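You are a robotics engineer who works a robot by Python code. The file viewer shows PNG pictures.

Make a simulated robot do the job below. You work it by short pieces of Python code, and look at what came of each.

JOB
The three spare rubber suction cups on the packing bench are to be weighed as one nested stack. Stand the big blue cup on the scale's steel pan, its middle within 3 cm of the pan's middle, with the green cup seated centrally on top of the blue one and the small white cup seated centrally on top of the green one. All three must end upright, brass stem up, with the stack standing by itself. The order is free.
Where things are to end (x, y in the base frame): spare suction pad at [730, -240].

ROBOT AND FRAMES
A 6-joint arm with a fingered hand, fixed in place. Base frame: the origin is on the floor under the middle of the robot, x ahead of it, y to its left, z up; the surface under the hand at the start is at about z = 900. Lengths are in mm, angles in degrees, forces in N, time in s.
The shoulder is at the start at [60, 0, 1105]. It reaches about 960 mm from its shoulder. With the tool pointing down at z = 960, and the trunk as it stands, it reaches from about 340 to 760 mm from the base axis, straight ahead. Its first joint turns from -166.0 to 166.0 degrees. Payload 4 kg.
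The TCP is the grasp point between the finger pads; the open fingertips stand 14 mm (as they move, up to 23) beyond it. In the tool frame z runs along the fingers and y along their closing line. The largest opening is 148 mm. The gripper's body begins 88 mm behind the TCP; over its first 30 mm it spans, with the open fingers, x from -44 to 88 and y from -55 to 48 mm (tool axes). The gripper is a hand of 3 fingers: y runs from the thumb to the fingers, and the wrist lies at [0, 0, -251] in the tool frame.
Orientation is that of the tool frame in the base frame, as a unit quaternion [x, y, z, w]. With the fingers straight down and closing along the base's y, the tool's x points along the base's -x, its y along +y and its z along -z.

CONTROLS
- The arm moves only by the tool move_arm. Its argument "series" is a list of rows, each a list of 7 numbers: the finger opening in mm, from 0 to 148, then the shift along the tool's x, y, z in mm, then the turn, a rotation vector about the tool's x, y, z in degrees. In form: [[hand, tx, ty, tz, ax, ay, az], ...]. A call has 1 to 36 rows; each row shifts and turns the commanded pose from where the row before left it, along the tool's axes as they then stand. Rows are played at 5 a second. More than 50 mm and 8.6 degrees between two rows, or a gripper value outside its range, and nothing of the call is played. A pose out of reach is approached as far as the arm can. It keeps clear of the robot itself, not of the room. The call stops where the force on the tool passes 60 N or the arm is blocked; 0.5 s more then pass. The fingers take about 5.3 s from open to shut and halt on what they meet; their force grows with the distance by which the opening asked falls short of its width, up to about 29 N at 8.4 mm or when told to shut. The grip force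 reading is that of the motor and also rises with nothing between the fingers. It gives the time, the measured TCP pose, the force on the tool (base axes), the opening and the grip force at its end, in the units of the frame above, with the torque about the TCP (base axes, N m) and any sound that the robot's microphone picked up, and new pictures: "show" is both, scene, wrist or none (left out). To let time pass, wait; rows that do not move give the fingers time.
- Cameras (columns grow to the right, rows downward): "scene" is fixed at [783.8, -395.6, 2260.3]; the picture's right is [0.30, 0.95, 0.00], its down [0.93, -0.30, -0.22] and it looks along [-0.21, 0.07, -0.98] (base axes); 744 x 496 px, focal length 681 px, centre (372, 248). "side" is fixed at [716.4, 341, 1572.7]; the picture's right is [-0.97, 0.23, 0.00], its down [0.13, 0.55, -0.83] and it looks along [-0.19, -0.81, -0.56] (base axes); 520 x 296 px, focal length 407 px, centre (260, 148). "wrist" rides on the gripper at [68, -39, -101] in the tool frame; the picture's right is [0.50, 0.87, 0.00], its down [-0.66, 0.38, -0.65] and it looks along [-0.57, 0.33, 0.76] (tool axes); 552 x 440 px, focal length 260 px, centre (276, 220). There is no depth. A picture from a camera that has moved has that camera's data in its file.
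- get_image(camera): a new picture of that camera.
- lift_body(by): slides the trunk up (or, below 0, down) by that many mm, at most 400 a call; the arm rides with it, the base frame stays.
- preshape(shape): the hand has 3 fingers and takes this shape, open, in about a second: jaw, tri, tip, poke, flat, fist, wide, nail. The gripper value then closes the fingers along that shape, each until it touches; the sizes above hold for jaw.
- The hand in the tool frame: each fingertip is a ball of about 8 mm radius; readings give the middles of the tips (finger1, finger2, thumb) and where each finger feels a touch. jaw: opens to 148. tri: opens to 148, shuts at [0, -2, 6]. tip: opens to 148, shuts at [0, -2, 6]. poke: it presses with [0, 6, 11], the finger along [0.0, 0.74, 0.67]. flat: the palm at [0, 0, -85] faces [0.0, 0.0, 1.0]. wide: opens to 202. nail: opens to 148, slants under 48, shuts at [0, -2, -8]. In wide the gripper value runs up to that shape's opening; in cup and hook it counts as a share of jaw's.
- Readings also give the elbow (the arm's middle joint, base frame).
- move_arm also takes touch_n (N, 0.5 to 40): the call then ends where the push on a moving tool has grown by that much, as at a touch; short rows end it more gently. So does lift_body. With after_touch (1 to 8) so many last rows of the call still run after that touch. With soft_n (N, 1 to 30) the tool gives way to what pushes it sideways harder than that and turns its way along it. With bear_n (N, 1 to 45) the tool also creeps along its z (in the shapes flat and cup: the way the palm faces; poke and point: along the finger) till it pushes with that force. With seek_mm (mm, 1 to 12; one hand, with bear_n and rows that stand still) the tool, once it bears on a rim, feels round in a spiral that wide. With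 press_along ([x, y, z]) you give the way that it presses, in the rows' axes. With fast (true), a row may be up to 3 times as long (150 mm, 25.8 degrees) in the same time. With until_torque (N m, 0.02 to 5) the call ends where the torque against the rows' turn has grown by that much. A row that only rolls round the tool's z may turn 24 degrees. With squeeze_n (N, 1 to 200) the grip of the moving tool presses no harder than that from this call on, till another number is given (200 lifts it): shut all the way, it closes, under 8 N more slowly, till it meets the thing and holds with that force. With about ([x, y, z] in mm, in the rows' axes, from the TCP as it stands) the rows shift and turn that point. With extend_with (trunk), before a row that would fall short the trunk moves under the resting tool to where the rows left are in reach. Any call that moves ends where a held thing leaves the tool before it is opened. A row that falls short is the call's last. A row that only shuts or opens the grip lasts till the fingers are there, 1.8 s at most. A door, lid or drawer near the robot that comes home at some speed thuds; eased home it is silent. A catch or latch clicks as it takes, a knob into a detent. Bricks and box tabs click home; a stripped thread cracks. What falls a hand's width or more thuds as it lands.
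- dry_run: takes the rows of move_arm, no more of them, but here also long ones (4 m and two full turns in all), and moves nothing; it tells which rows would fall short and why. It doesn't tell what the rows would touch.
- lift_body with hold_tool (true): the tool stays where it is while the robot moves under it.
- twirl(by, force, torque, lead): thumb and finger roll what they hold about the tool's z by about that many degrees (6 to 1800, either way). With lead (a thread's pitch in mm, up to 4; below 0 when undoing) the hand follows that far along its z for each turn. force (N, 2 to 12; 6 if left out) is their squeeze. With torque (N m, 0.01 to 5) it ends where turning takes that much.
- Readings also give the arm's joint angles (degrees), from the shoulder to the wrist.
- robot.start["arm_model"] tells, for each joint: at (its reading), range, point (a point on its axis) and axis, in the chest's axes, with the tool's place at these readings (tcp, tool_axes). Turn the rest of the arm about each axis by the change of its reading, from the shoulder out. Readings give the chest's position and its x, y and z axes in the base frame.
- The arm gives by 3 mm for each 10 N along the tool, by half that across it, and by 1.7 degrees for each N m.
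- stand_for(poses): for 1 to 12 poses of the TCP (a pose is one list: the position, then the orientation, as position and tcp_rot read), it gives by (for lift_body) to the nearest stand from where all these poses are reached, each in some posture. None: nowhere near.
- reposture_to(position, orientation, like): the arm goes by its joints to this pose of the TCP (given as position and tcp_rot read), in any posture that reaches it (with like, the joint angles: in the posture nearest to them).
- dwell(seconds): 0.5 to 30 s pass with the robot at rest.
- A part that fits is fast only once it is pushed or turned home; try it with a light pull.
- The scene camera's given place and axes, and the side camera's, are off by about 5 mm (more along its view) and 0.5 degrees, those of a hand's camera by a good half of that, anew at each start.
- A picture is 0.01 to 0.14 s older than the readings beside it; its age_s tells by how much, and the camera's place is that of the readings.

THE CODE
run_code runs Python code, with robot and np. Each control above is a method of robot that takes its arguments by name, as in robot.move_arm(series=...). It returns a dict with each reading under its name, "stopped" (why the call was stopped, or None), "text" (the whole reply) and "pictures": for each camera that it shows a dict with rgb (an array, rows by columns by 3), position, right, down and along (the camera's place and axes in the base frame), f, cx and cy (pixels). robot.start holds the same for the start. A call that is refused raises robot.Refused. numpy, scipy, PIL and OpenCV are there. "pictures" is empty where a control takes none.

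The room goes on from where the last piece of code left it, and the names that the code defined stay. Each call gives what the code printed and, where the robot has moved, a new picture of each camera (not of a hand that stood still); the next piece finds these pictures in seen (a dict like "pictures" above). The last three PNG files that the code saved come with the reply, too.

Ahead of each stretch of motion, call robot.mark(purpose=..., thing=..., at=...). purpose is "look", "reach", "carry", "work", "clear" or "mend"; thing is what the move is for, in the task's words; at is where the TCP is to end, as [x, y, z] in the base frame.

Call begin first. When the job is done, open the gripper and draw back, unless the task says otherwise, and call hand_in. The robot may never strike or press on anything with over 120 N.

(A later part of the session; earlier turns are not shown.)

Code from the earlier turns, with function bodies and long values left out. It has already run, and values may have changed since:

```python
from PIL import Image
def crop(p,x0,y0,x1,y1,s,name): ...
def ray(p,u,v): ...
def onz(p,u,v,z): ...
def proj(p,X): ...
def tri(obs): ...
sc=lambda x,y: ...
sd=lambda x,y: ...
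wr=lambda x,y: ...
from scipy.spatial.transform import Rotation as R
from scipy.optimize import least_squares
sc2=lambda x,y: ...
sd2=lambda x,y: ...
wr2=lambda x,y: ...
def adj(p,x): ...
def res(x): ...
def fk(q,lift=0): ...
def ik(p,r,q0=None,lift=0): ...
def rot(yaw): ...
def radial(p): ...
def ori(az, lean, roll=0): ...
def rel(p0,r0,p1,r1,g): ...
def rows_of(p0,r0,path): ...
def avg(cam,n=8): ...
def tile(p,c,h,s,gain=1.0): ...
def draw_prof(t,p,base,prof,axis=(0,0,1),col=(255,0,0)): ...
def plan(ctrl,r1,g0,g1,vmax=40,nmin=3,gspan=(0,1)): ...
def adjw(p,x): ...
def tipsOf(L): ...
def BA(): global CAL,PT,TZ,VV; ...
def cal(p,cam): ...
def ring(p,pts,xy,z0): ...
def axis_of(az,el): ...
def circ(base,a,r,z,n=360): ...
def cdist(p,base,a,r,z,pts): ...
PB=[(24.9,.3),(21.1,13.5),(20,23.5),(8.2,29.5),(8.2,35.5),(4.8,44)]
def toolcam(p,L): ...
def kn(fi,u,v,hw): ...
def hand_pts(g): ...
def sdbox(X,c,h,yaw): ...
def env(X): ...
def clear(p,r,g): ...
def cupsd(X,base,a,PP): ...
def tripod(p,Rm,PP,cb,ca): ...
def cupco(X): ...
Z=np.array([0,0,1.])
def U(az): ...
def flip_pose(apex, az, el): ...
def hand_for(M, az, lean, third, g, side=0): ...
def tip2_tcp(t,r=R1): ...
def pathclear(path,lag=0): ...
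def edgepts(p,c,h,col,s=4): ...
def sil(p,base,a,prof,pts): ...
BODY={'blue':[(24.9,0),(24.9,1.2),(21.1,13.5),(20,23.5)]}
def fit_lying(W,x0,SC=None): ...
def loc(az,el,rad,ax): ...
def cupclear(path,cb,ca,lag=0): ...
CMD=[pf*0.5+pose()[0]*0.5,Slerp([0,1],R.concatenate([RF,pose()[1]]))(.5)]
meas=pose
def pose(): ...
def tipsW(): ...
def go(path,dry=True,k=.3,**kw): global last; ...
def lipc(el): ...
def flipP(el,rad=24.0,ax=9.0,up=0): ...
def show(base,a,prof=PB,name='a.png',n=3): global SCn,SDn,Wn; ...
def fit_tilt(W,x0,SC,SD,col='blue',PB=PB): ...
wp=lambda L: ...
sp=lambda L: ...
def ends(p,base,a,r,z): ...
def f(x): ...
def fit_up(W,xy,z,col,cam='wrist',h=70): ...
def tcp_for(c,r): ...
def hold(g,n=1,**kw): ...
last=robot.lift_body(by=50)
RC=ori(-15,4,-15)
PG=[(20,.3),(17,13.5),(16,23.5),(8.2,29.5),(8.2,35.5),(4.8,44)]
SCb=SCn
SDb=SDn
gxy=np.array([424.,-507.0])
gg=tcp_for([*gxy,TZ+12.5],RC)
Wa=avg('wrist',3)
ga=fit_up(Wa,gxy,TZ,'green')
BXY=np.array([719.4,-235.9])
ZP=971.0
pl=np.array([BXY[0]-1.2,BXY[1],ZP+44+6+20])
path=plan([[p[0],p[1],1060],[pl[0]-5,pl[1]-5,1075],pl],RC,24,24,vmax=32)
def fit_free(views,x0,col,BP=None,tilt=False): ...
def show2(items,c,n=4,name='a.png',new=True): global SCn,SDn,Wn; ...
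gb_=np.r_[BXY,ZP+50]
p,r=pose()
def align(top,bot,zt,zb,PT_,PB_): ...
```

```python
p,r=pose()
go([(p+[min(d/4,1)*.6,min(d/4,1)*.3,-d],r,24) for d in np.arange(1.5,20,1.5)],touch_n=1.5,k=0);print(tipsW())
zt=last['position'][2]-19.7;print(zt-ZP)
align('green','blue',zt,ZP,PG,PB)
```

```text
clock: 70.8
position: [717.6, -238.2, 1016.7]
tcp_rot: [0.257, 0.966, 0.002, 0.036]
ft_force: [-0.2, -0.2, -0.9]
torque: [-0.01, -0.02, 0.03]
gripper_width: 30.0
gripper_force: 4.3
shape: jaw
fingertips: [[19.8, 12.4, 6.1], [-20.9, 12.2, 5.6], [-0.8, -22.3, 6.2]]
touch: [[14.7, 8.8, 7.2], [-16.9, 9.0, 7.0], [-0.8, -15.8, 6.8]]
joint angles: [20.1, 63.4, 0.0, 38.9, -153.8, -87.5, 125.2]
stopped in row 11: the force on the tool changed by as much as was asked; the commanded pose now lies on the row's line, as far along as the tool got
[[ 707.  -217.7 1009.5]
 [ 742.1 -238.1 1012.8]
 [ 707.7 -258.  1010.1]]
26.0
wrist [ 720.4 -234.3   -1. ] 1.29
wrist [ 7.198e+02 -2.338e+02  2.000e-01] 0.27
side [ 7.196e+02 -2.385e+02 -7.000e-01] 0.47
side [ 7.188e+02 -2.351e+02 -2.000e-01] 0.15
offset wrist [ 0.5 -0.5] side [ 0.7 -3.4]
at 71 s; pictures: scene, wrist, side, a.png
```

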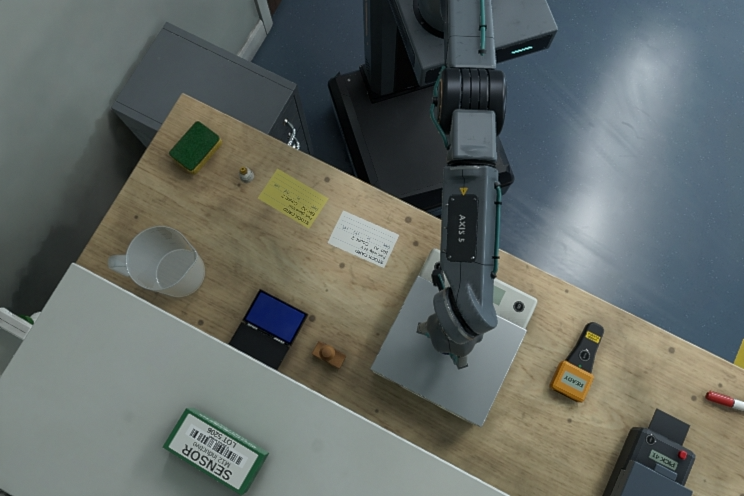

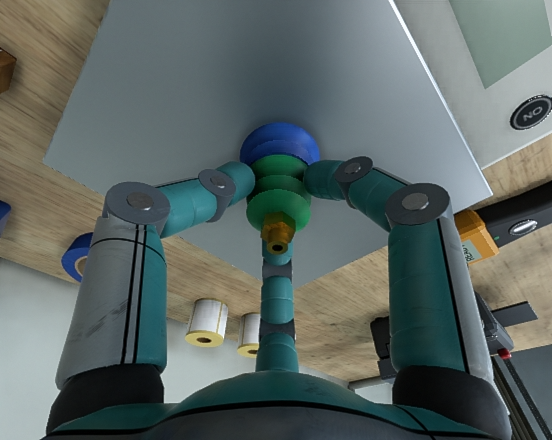

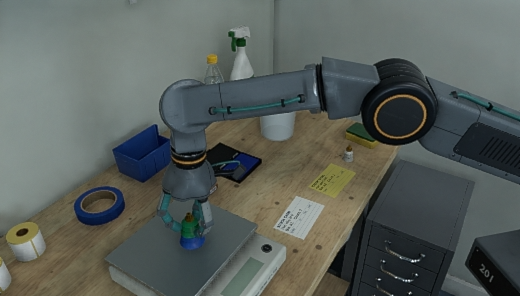

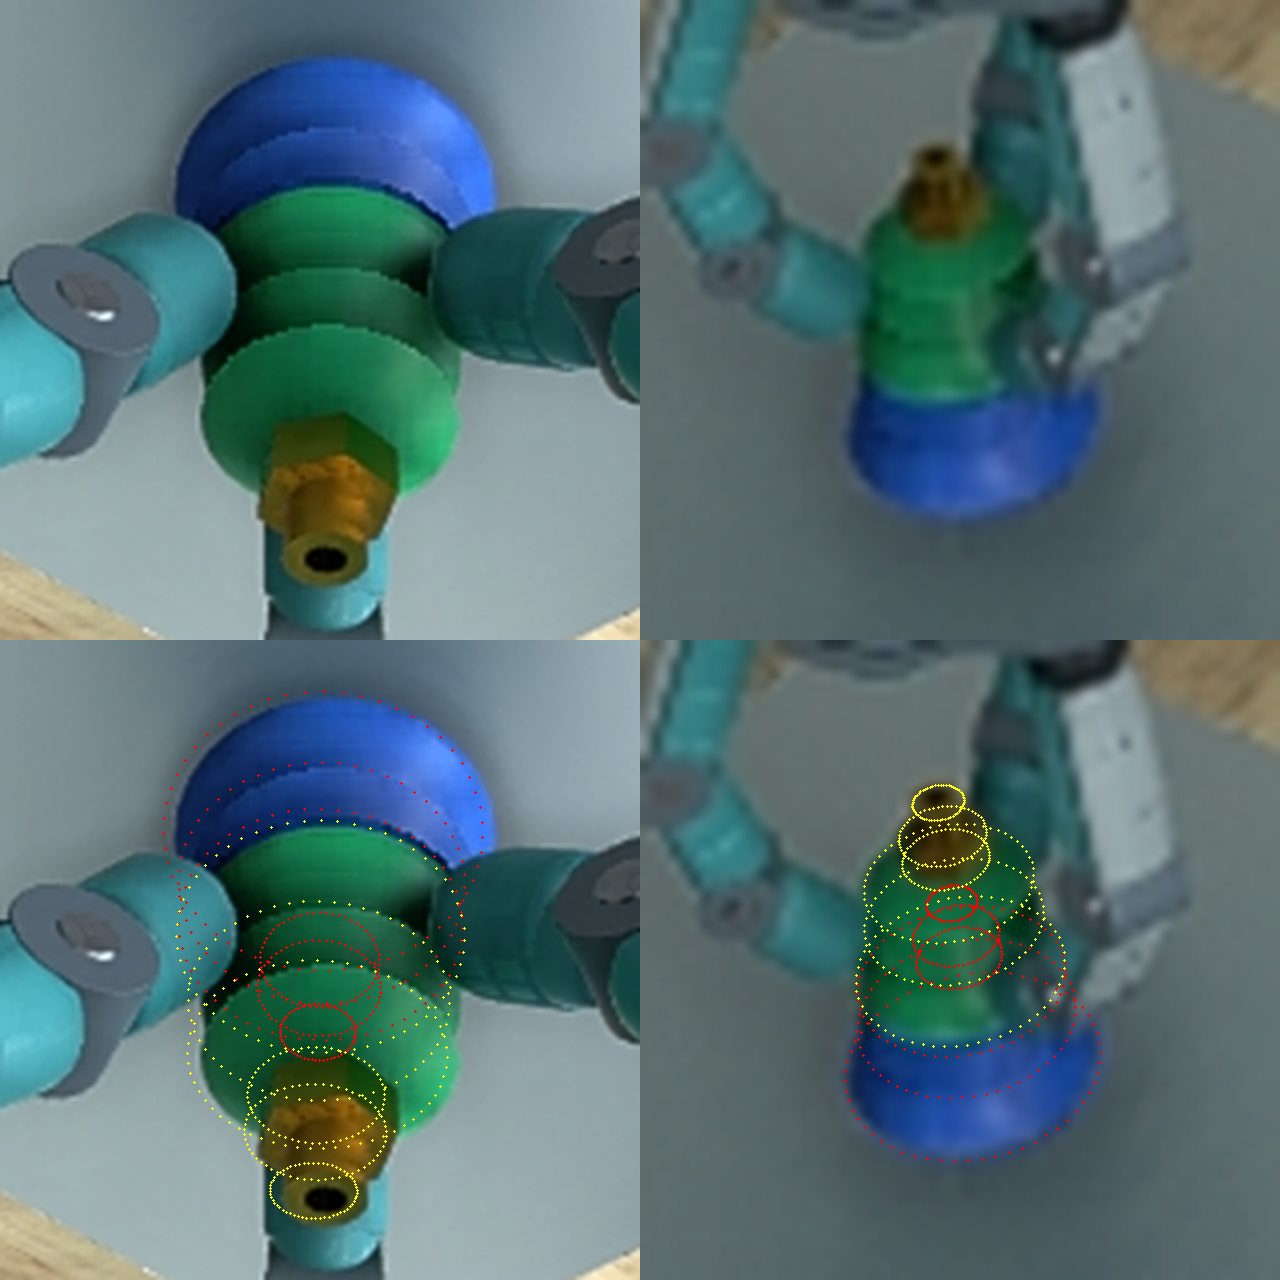

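```python
robot.mark(purpose='clear',thing='green cup',at=[715,-239,1070])
hold(46,k=0) if False else hold(46)
align('green','blue',zt+1,ZP,PG,PB)
RW=ori(-5,5,-25)
wxy=PT['white tip'][:2]+[0,1];gw=tcp_for([*wxy,TZ+12.5],RW);p,r=pose()
path=plan([p+[0,0,55],p+[-8,-5,80],gw+[0,0,170],gw+[0,0,52]],RW,46,46,vmax=44)
print(len(path),pathclear(path),cupclear(path,np.r_[BXY,ZP+27],Z)[:10],ik(gw,RW,last['joint angles'],lift=50))
robot.mark(purpose='reach',thing='small white cup',at=gw.round(1).tolist())
go(path,k=.5)
PW=[(15,.3),(12.7,13.5),(12,23.5),(8.2,29.5),(8.2,35.5),(4.8,44)]
show(np.r_[wxy,TZ],Z,PW,name='b.png',n=4)
Ww=Wn
t=tile(Ww,proj(cal(Ww,'wrist'),[*wxy,TZ+20]),50,9,1.0);print(t[1])
ims=[t[0]]
for W,cam in((SCn,'scene'),(SDn,'side')):
    c=cal(W,cam);t=tile(W,proj(c,[*BXY,ZP+35]),25,9,1.4);draw_prof(t,c,np.r_[BXY,ZP],PB[:1]);draw_prof(t,c,np.r_[BXY,ZP+27],PG[::5],Z,(255,255,0));ims.append(t[0])
Image.fromarray(np.hstack([ims[0],np.vstack(ims[1:])])).save('c.png')
fit_free([(SCn,'scene'),(SDn,'side')],[*BXY,ZP+27],'green');fit_free([(SCn,'scene'),(SDn,'side')],[*BXY,ZP],'blue');fit_free([(SCb,'scene'),(SDb,'side')],[*BXY,ZP],'blue')
```

```text
clock: 71.8
position: [717.1, -237.3, 1016.1]
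tcp_rot: [0.257, 0.966, 0.002, 0.036]
ft_force: [-0.4, 0.4, -0.1]
mean force: [-0.1, -0.31, 0.04]
torque: [0.0, -0.03, -0.01]
gripper_width: 44.9
gripper_force: 0.1
shape: jaw
fingertips: [[26.8, 15.0, 6.8], [-26.1, 16.1, 5.5], [0.1, -30.7, 6.2]]
joint angles: [20.2, 63.4, 0.0, 38.9, -153.8, -87.5, 125.1]
err [-0.5  0.9 -0.6]
wrist [ 721.3 -234.7   -1. ] 0.36
wrist [ 7.217e+02 -2.343e+02  5.000e-01] 0.3
side [ 7.199e+02 -2.378e+02 -7.000e-01] 0.25
side [ 7.193e+02 -2.345e+02 -4.000e-01] 0.18
offset wrist [-0.4 -0.5] side [ 0.6 -3.3]
23 {'scale': 33.8, 'table': 55.3, 'stamp': 169.0, 'ink': 200.0} [1, 2, 13, 24, 37, 43, 64, 94, 125, 158] (array([  70.7,   48.2,    0. ,   93. , -161.3,  -42.9,   54.4]), 0.0)
clock: 77.7
position: [260.8, -511.1, 972.1]
tcp_rot: [0.261, 0.965, 0.006, 0.04]
ft_force: [0.5, 0.3, 0.7]
torque: [0.0, 0.03, -0.01]
gripper_width: 45.0
gripper_force: 0.0
shape: jaw
fingertips: [[26.8, 15.0, 6.8], [-26.3, 15.6, 6.5], [0.1, -30.7, 6.2]]
joint angles: [70.4, 42.7, 0.0, 92.7, -160.9, -49.7, 58.4]
err [-0.8  3.   0.9]
(219, 103, 9)
green [ 719.55 -239.01  997.14    0.     -0.  ] 0.37
blue [ 718.92 -235.86  970.34   -0.     -0.  ] 0.27
blue [ 719.22 -235.84  970.39   -0.      0.  ] 0.18
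at 78 s; pictures: scene, wrist, side, a.png, b.png, c.png
```

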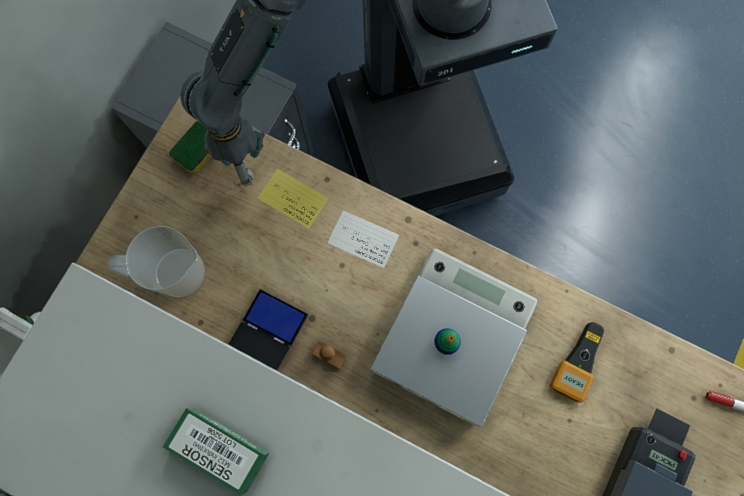

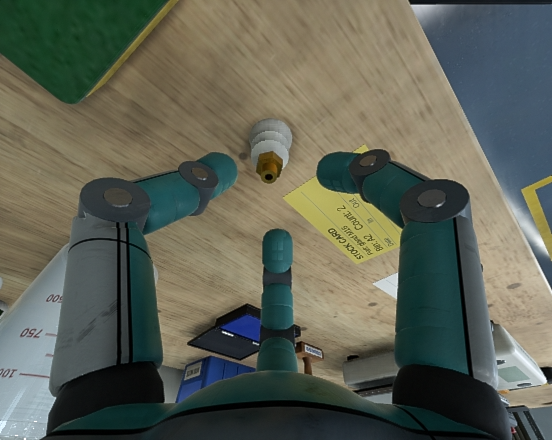

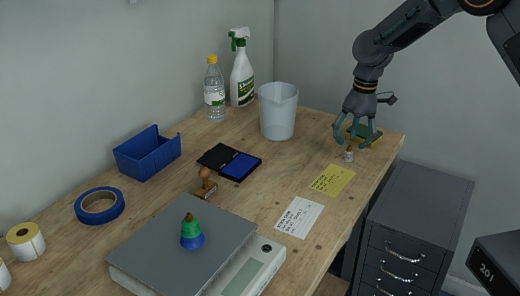

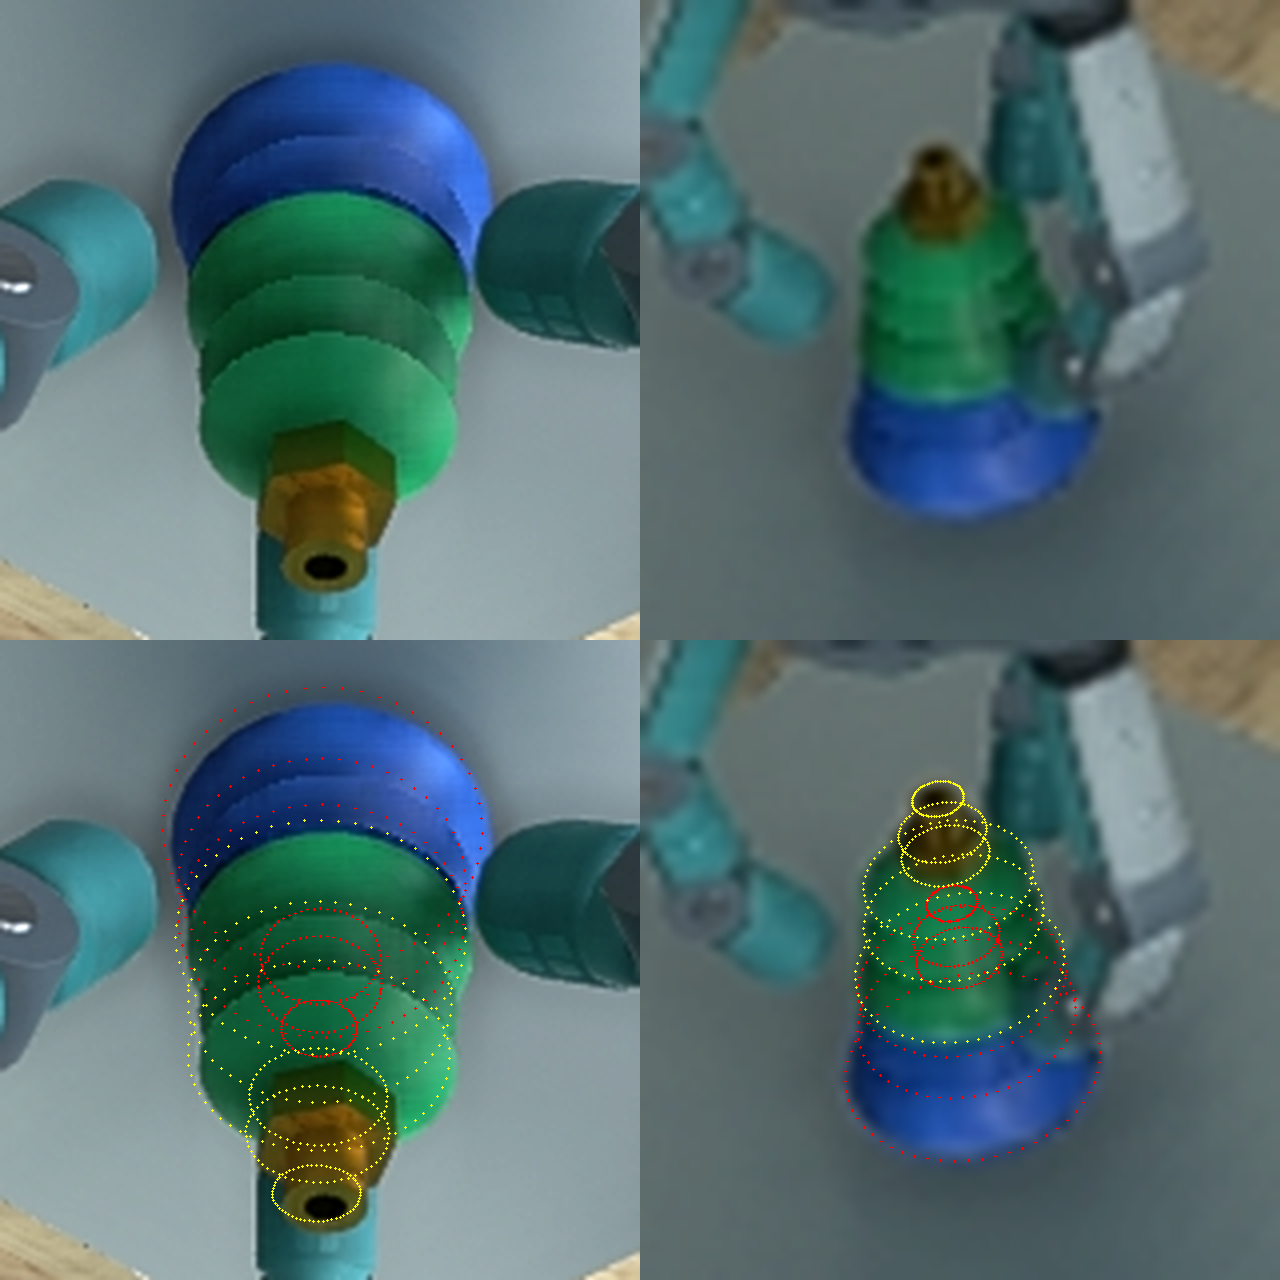

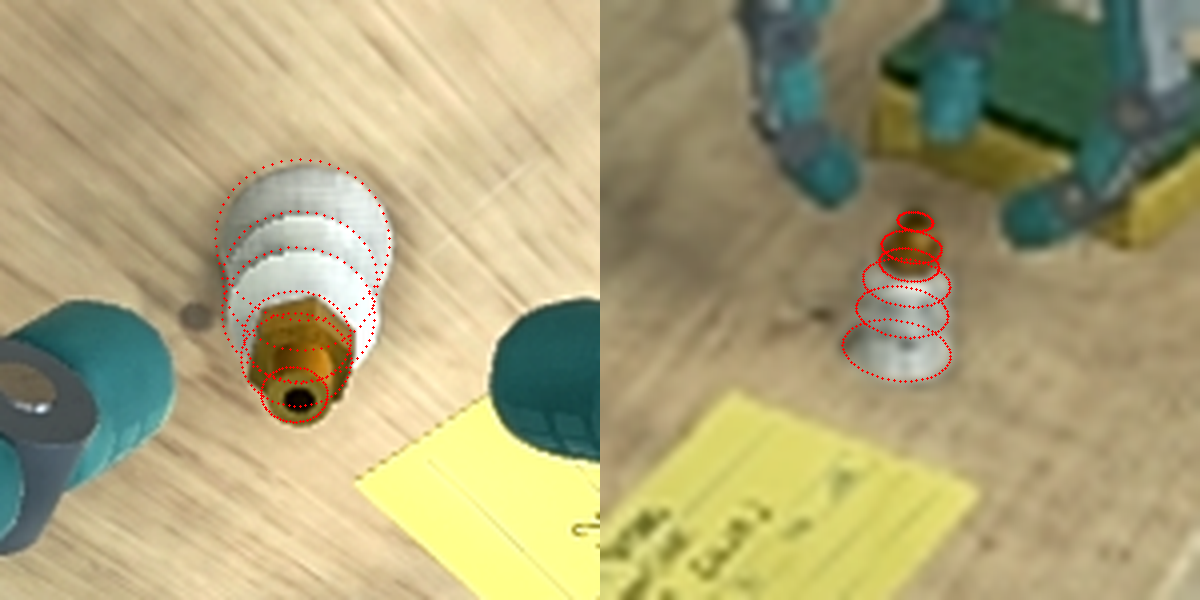

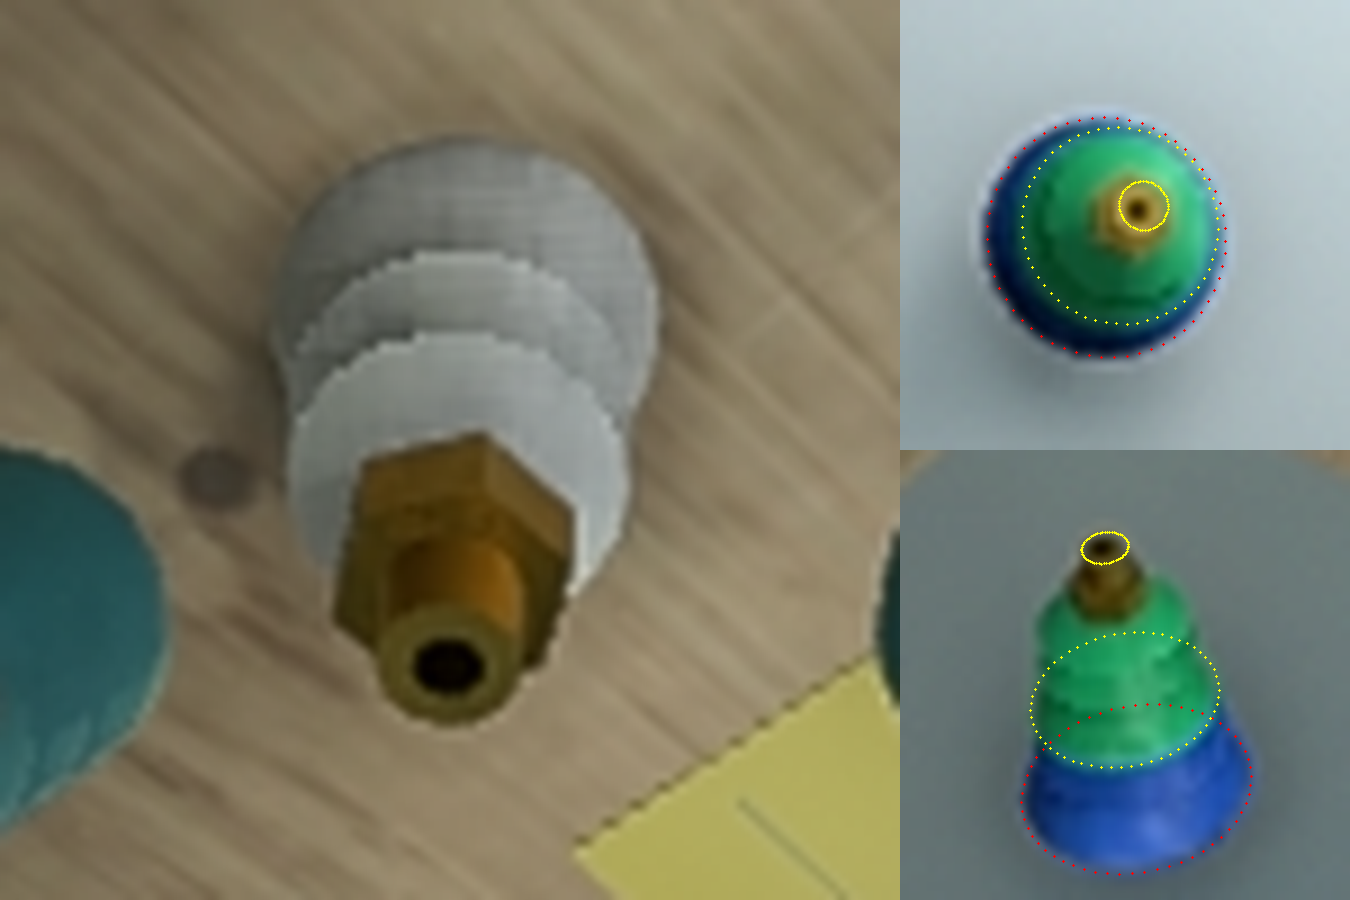

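```python
CMD[0]=(CMD[0]+meas()[0])/2
wxy=np.array([262.7,-513.5]);gw=tcp_for([*wxy,TZ+12.5],RW)
go(plan([gw+[0,0,35],gw],RW,46,46,vmax=10),touch_n=3,k=.5);print(tipsW())
Wa=avg('wrist',3);La=dict(last);c=tipsW().mean(0)
print('tips centre',c)
if not last['stopped'] and np.linalg.norm(c[:2]-wxy)<3 and abs(c[2]-TZ-12.5)<2.2:
    hold(18,squeeze_n=6);Wb=avg('wrist',2);Lb=dict(last)
    robot.mark(purpose='carry',thing='small white cup',at=[719,-236,1043])
    p,r=pose();go(plan([p+8*Z],r,18,18,nmin=4))
    Wc=avg('wrist',2);Lc=dict(last)
    Image.fromarray(np.hstack([tile(W,(276,200),70,4,1.3)[0] for W in (Wa,Wb,Wc)])).save('a.png')
```

```text
clock: 80.5
position: [262.0, -514.1, 919.8]
tcp_rot: [0.261, 0.964, 0.006, 0.044]
ft_force: [-0.8, -0.3, -0.8]
torque: [0.0, -0.01, 0.0]
gripper_width: 45.0
gripper_force: 0.1
shape: jaw
fingertips: [[26.8, 15.0, 6.8], [-26.3, 15.6, 6.5], [0.1, -30.7, 6.2]]
joint angles: [70.5, 47.9, 0.0, 93.4, -161.3, -42.6, 54.7]
err [-0.2 -0.6  0.6]
[[ 247.1 -487.7  911.4]
 [ 293.  -514.   916. ]
 [ 247.  -540.6  912.6]]
tips centre [ 262.36666667 -514.1         913.33333333]
clock: 81.8
position: [261.8, -514.0, 919.7]
tcp_rot: [0.261, 0.964, 0.006, 0.044]
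ft_force: [-0.2, 0.7, 0.3]
mean force: [-0.19, -0.15, -0.16]
torque: [0.0, -0.01, 0.02]
gripper_width: 23.4
gripper_force: 5.7
shape: jaw
fingertips: [[16.0, 9.4, 6.3], [-18.0, 10.9, 4.9], [-0.2, -17.6, 5.5]]
touch: [[10.4, 6.1, 7.1], [-12.8, 5.6, 5.7], [-1.0, -11.9, 5.8]]
joint angles: [70.6, 47.9, 0.0, 93.4, -161.3, -42.5, 54.6]
err [-0.3 -0.2  0.2]
clock: 83.0
position: [261.5, -514.6, 927.0]
tcp_rot: [0.261, 0.964, 0.006, 0.044]
ft_force: [-0.5, -0.3, -0.5]
torque: [0.03, 0.0, 0.0]
gripper_width: 23.4
gripper_force: 5.6
shape: jaw
fingertips: [[16.0, 9.4, 6.3], [-18.0, 10.9, 4.9], [-0.2, -17.6, 5.5]]
touch: [[11.3, 6.2, 6.8], [-12.9, 6.0, 5.3], [-1.4, -12.8, 5.7]]
joint angles: [70.6, 47.3, 0.0, 93.1, -161.2, -43.7, 55.1]
err [-0.6 -0.8 -0.5]
at 83 s; pictures: scene, wrist, side, a.png
```

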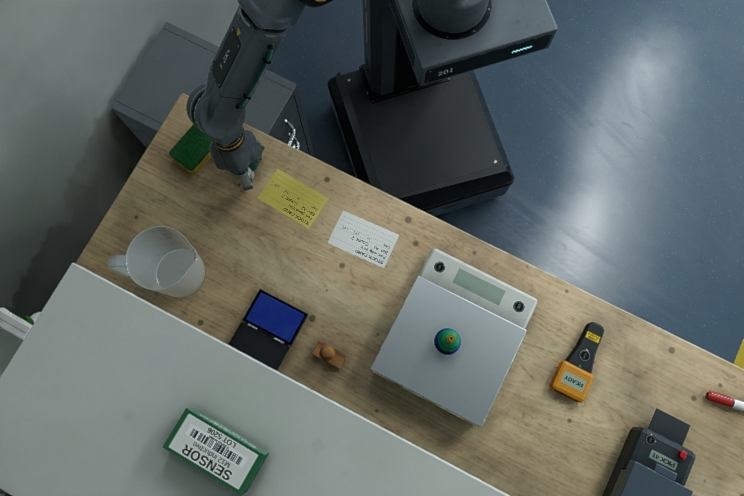

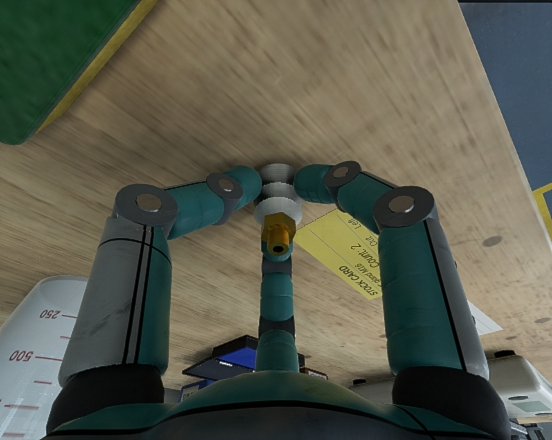

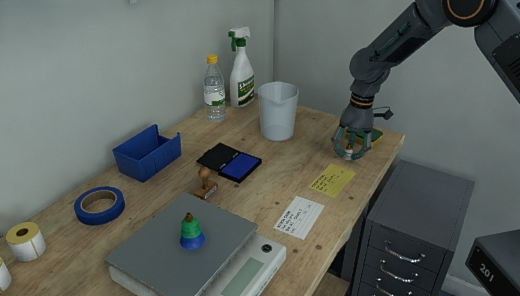

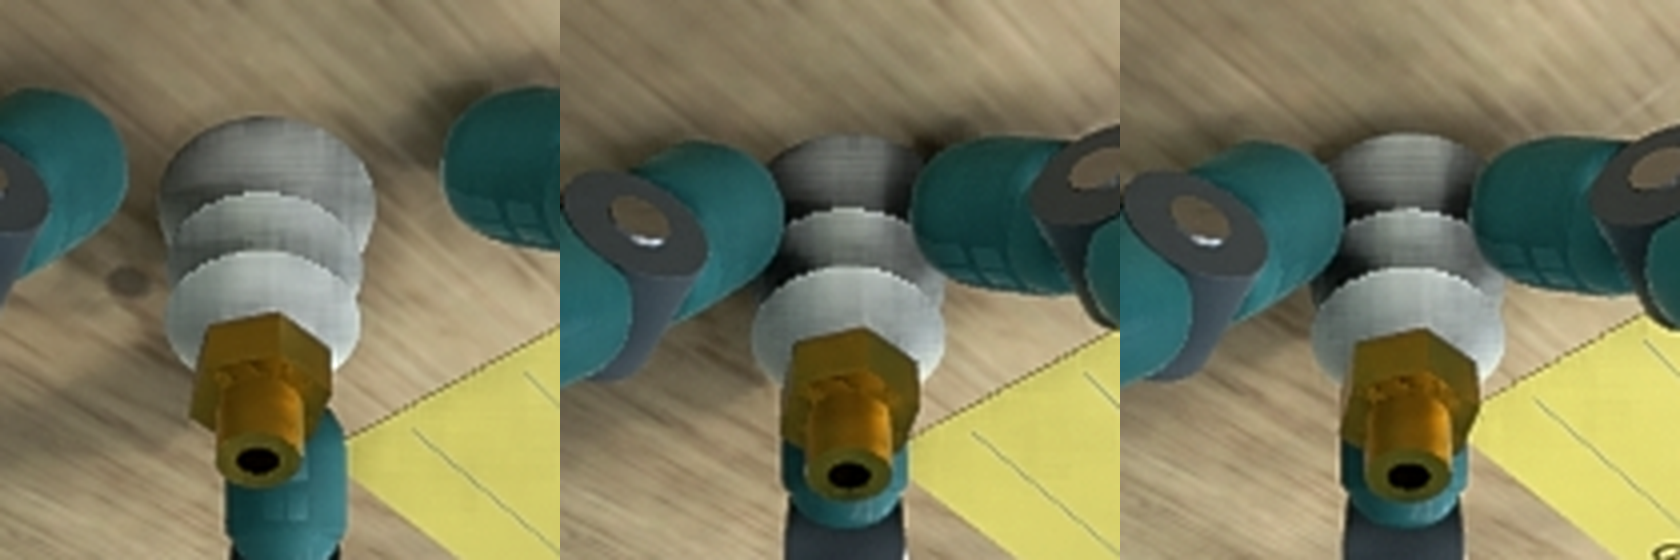

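```python
def hole(W,uv,h):
    x0=int(round(uv[0]))-h;y0=int(round(uv[1]))-h
    g=W['rgbf'][y0:y0+2*h,x0:x0+2*h,0];wt=np.clip(g.min()+.45*(np.median(g)-g.min())-g,0,None)
    ys,xs=np.mgrid[:2*h,:2*h];return np.array([x0+.5+(wt*xs).sum()/wt.sum(),y0+.5+(wt*ys).sum()/wt.sum()])
hb=hole(Wb,(278.3,248.7),5);off=onz(cal(Wb,'wrist'),*hb,TZ+44)-Lb['position'];print(hb,off)
SCg,SDg=SCn,SDn
gs=tri([(cal(SCg,'scene'),*hole(SCg,proj(cal(SCg,'scene'),[*BXY,ZP+71])+[-.6,.4],2)),(cal(SDg,'side'),*hole(SDg,proj(cal(SDg,'side'),[*BXY,ZP+71]),2))]);print('green stem',gs)
GXY=np.array([719.5,-236.5]);ZG=ZP+27
p,r=pose()
pl=np.array([GXY[0]-1.8,GXY[1]-1.2,ZG+44+5+19])
path=plan([[p[0],p[1],1075],[pl[0]-14,pl[1]-6,1108],pl],RW,18,18,vmax=33);print(len(path),pathclear(path))
print([(round(float(np.linalg.norm(q[0][:2]-GXY))),round(float(q[0][2]-19-ZG-44))) for q in path[-7:]])
go(path)
zt=ZG+49
show2([(np.r_[GXY,ZG],PG,(255,255,0)),(np.r_[GXY,zt],PW,(255,0,0))],np.r_[GXY,zt-5])
def walign(zt):
    w=cal(Wn,'wrist');d=cal(SDn,'side')
    hw=hole(Wn,(278.3,248.7),5);a=onz(w,*hw,zt+44)[:2]
    g=fit_up(Wn,GXY,ZG,'green');b=fit_up(Wn,GXY,ZP,'blue')
    print('hole',hw,'wrist white-green',(a-g).round(1),'white-blue',(a-b).round(1))
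    hd=hole(SDn,proj(d,np.r_[GXY+a-g,zt+44]),2)
    w2=dict(w);w2['position']=w['position']+np.r_[GXY-g,0]
    X=tri([(w2,*hw),(d,*hd)]);print('stereo white stem',X,'offset',(X[0][:2]-GXY).round(1),'lip over green base',round(X[0][2]-44-ZG,1))
walign(zt)
```

```text
[278.84220532 248.99511869] [ 0.57181633  2.91494532 24.99619351]
green stem (array([ 720.1, -237.2, 1041.1]), [array([-0.,  0.]), array([ 0., -0.])])
29 {'scale': 80.2, 'table': 14.3, 'stamp': 177.2, 'ink': 200.1}
[(63, 31), (44, 27), (28, 23), (15, 18), (7, 12), (3, 7), (2, 5)]
clock: 89.9
position: [716.2, -235.0, 1064.9]
tcp_rot: [0.257, 0.966, 0.009, 0.042]
ft_force: [-0.1, 0.2, 0.2]
torque: [0.05, -0.02, 0.0]
gripper_width: 23.0
gripper_force: 5.9
shape: jaw
fingertips: [[16.1, 8.7, 5.7], [-18.0, 10.9, 4.9], [-0.8, -18.4, 6.4]]
touch: [[11.2, 5.5, 5.6], [-12.6, 6.1, 4.5], [-0.8, -12.5, 7.4]]
joint angles: [20.2, 61.0, 0.0, 35.4, -150.2, -94.4, 127.7]
err [-1.5  2.7 -1.1]
wrist [ 719.4 -236.    -0.8] 0.24
wrist [ 7.195e+02 -2.354e+02  2.000e-01] 0.2
hole [276.183382   248.36314587] wrist white-green [-3.5  1.3] white-blue [-3.5  0.8]
stereo white stem (array([ 717.8, -235.2, 1089.6]), [array([-0.1,  0.1]), array([0., 0.])]) offset [-1.7  1.3] lip over green base 47.6
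at 90 s; pictures: scene, wrist, side, a.png
```

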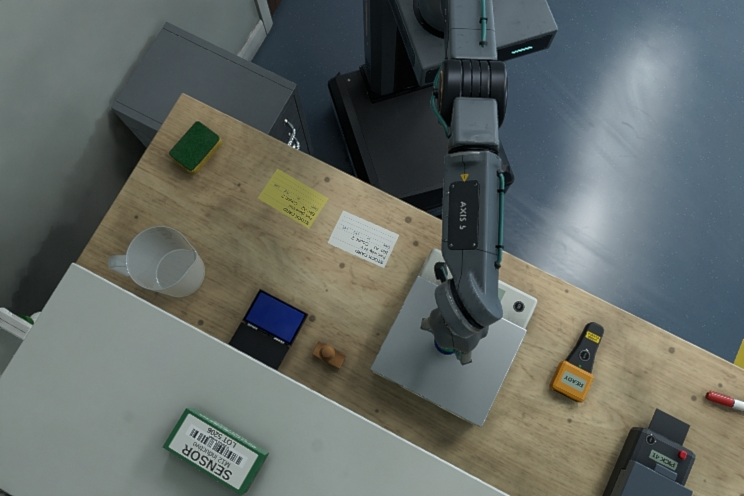

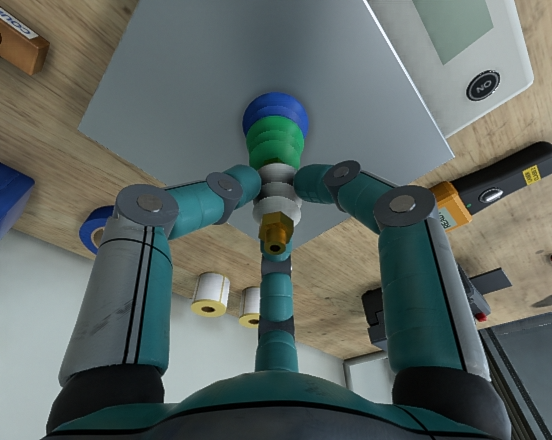

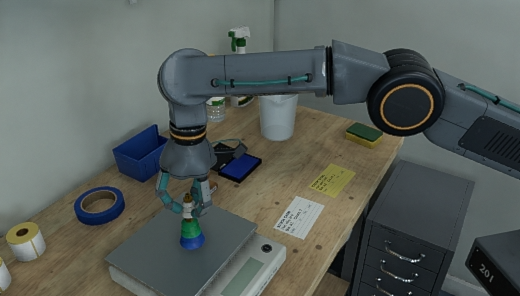

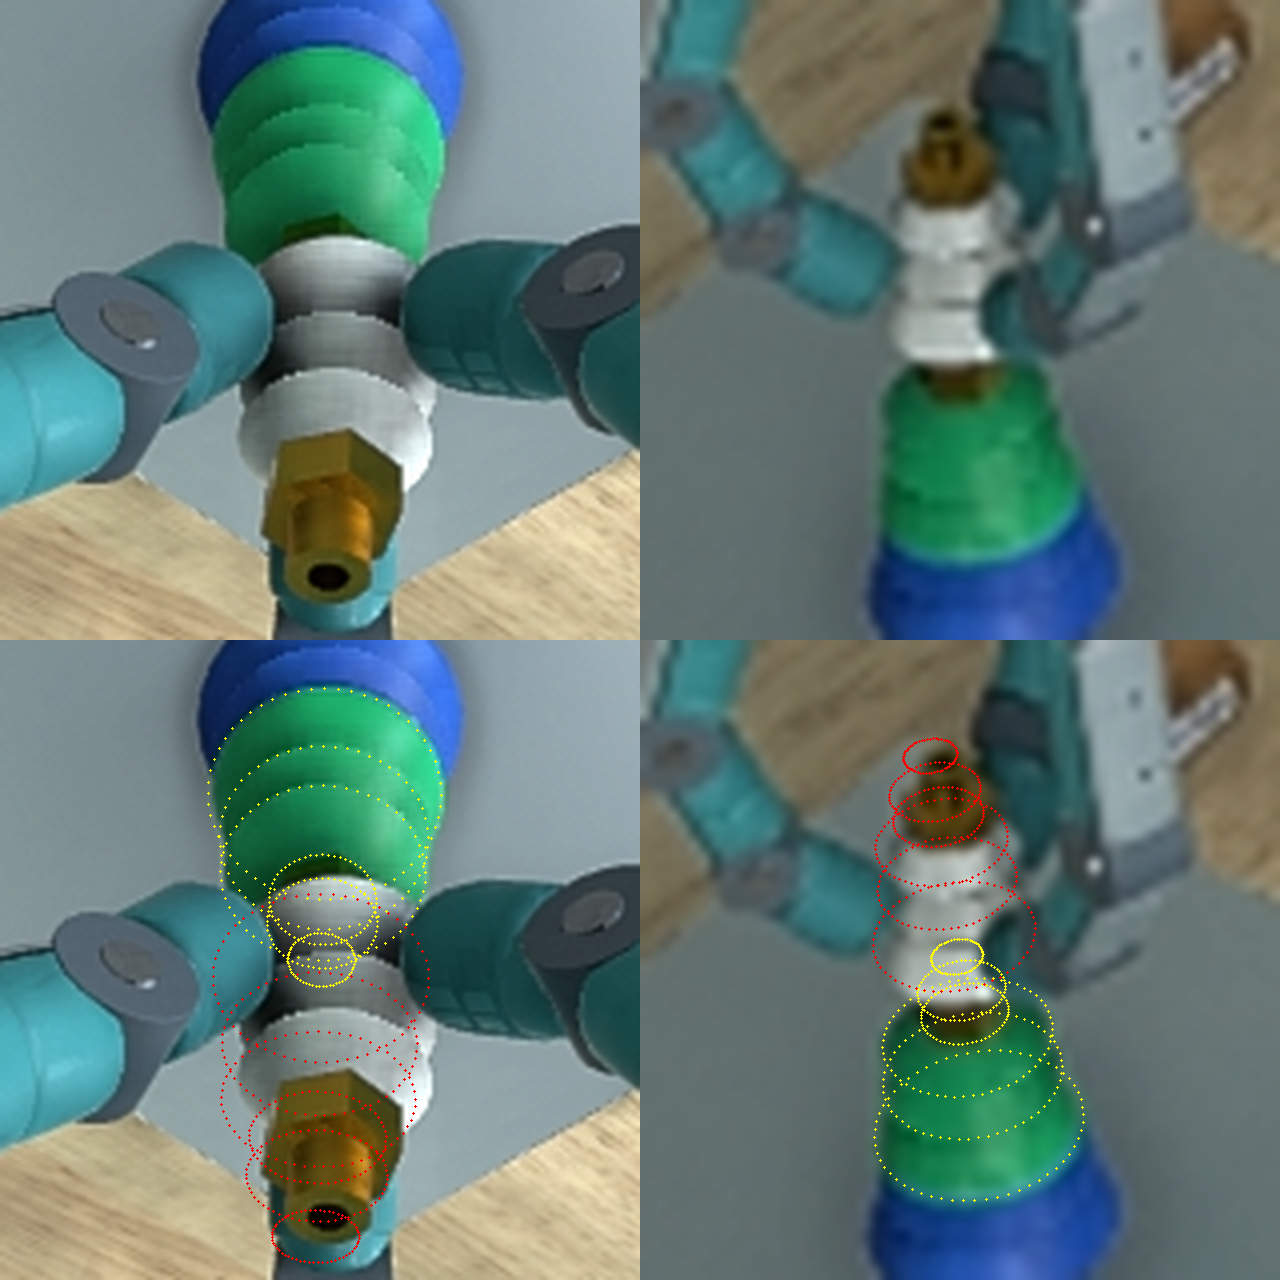

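```python
p,r=pose();r2=R.from_euler('x',-1.5,degrees=True)*r
go(plan([p+[2.2,-2.1,-2],p+[2.2,-2.1,-8]],r2,18,18,nmin=5),touch_n=1.5,k=0)
zt=ZG+39.6
show2([(np.r_[GXY,ZG],PG,(255,255,0)),(np.r_[GXY,zt],PW,(255,0,0))],np.r_[GXY,zt-3])
walign(zt)
```

```text
clock: 91.2
position: [719.0, -236.5, 1059.1]
tcp_rot: [0.257, 0.966, -0.004, 0.044]
ft_force: [-0.6, 0.1, -0.2]
torque: [0.01, 0.02, -0.01]
gripper_width: 22.9
gripper_force: 5.9
shape: jaw
fingertips: [[15.8, 8.9, 5.3], [-18.0, 10.9, 4.9], [-0.8, -18.4, 6.4]]
touch: [[10.6, 6.2, 6.9], [-12.8, 6.3, 4.2], [-0.9, -13.1, 6.4]]
joint angles: [19.8, 61.6, 0.0, 35.3, -152.1, -93.1, 127.8]
err [-0.5  2.5  1.4]
wrist [ 720.3 -235.7   -1.2] 0.26
wrist [ 720.4 -235.1    0. ] 0.18
hole [277.64435608 247.63322851] wrist white-green [1.9 0.8] white-blue [1.7 0.2]
stereo white stem (array([ 720. , -235.7, 1082.6]), [array([ 0.2, -0.3]), array([-0.1, -0.1])]) offset [0.5 0.8] lip over green base 40.6
at 91 s; pictures: scene, wrist, side, a.png
```

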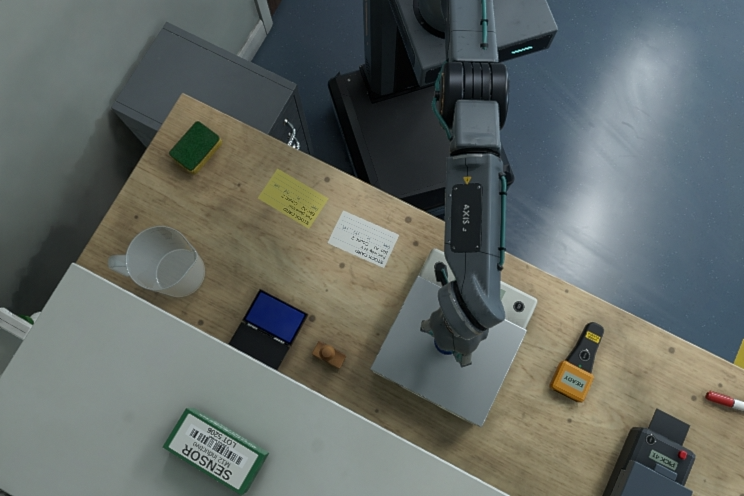

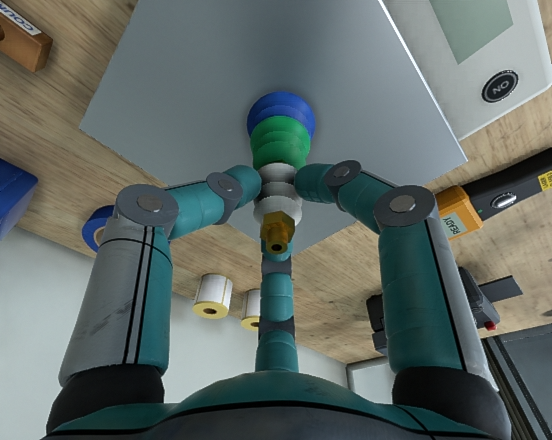

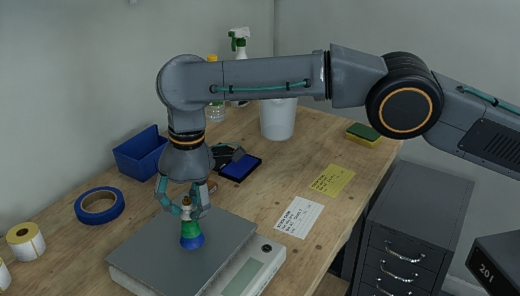

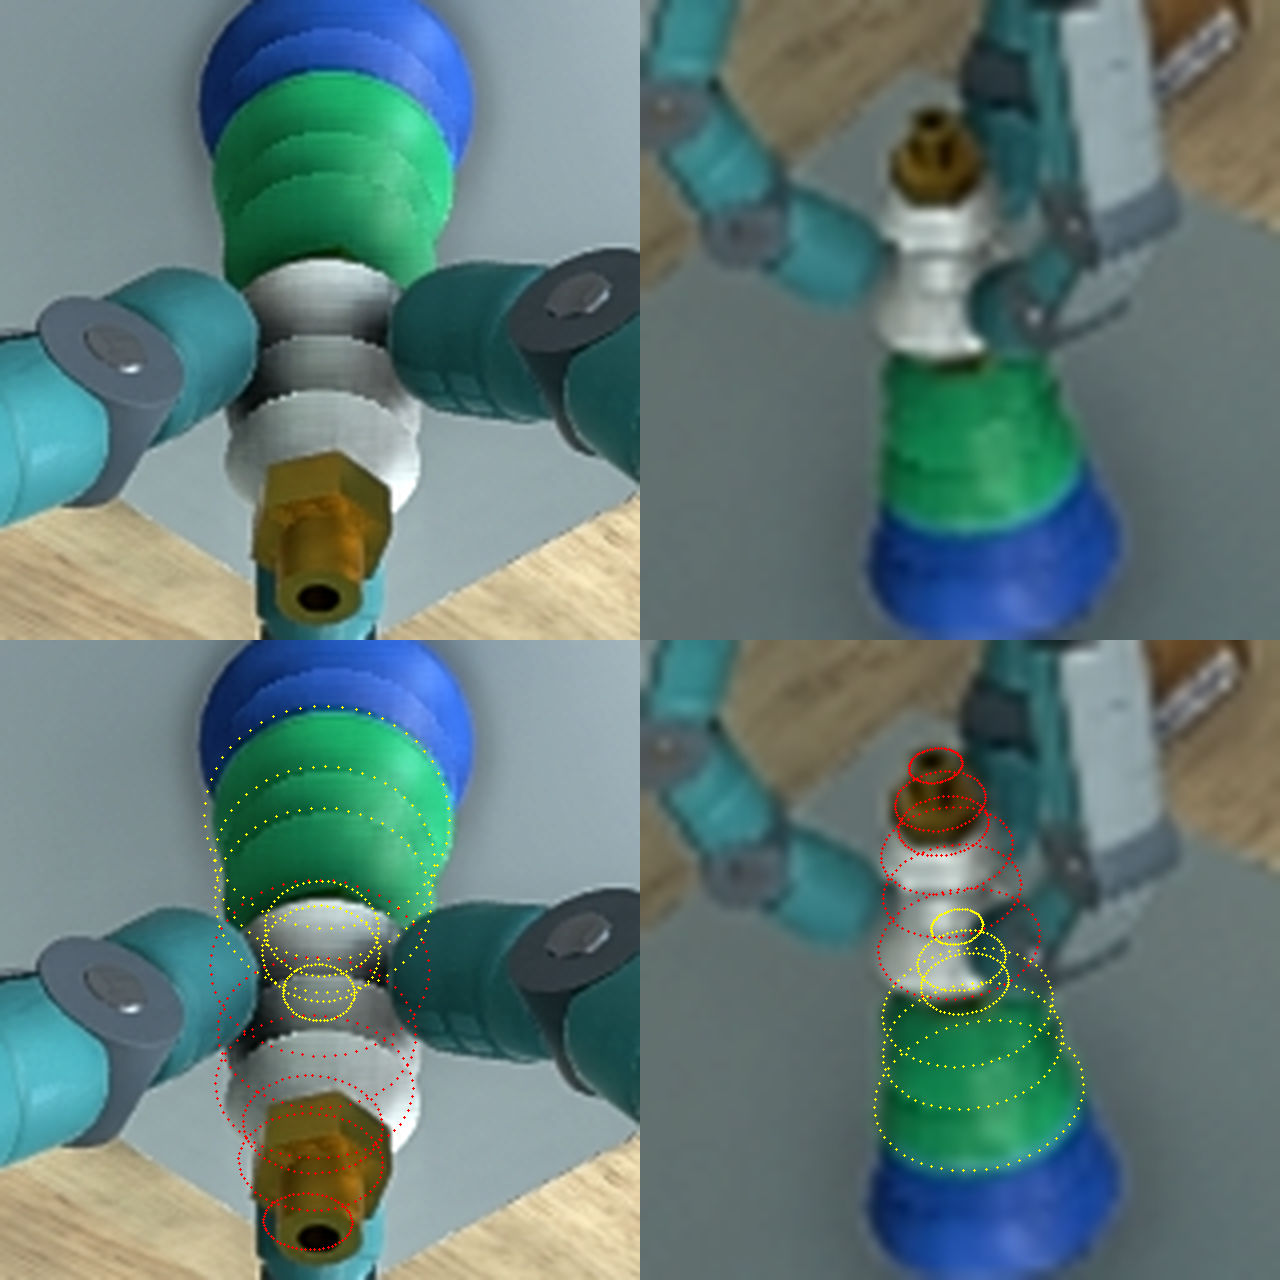

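```python
p,r=pose()
go([(p+[-min(d/3,1)*.3,-min(d/3,1)*.6,-d],r,18) for d in np.arange(1.2,18.5,1.2)],touch_n=1.5,k=0);print(tipsW())
zt=ZG+40.6+last['position'][2]-1059.1;print(zt-ZG)
show2([(np.r_[GXY,ZG],PG,(255,255,0)),(np.r_[GXY,zt],PW,(255,0,0))],np.r_[GXY,zt-0])
walign(zt)
```

```text
clock: 94.7
position: [717.6, -238.0, 1042.7]
tcp_rot: [0.257, 0.966, -0.004, 0.044]
ft_force: [-0.7, -0.2, 1.0]
torque: [0.0, 0.04, -0.02]
gripper_width: 23.5
gripper_force: 5.9
shape: jaw
fingertips: [[15.4, 8.8, 4.6], [-18.0, 10.9, 4.9], [-0.8, -18.4, 6.4]]
touch: [[11.3, 5.9, 6.7], [-13.2, 5.8, 5.3], [-1.4, -12.2, 7.1]]
joint angles: [19.8, 61.7, 0.0, 37.8, -153.5, -89.7, 126.4]
stopped in row 15: the force on the tool changed by as much as was asked; the commanded pose now lies on the row's line, as far along as the tool got
[[ 709.  -222.9 1036.9]
 [ 739.  -237.6 1039.5]
 [ 709.7 -254.6 1036.1]]
24.200000000000273
wrist [ 720.2 -235.9   -1.5] 0.29
wrist [ 720.5 -235.4    0. ] 0.21
hole [277.20095192 249.17376232] wrist white-green [2.8 0.4] white-blue [ 2.5 -0.2]
stereo white stem (array([ 719.4, -236. , 1068.2]), [array([ 0.2, -0.3]), array([-0.1, -0.1])]) offset [-0.1  0.5] lip over green base 26.2
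at 95 s; pictures: scene, wrist, side, a.png
```

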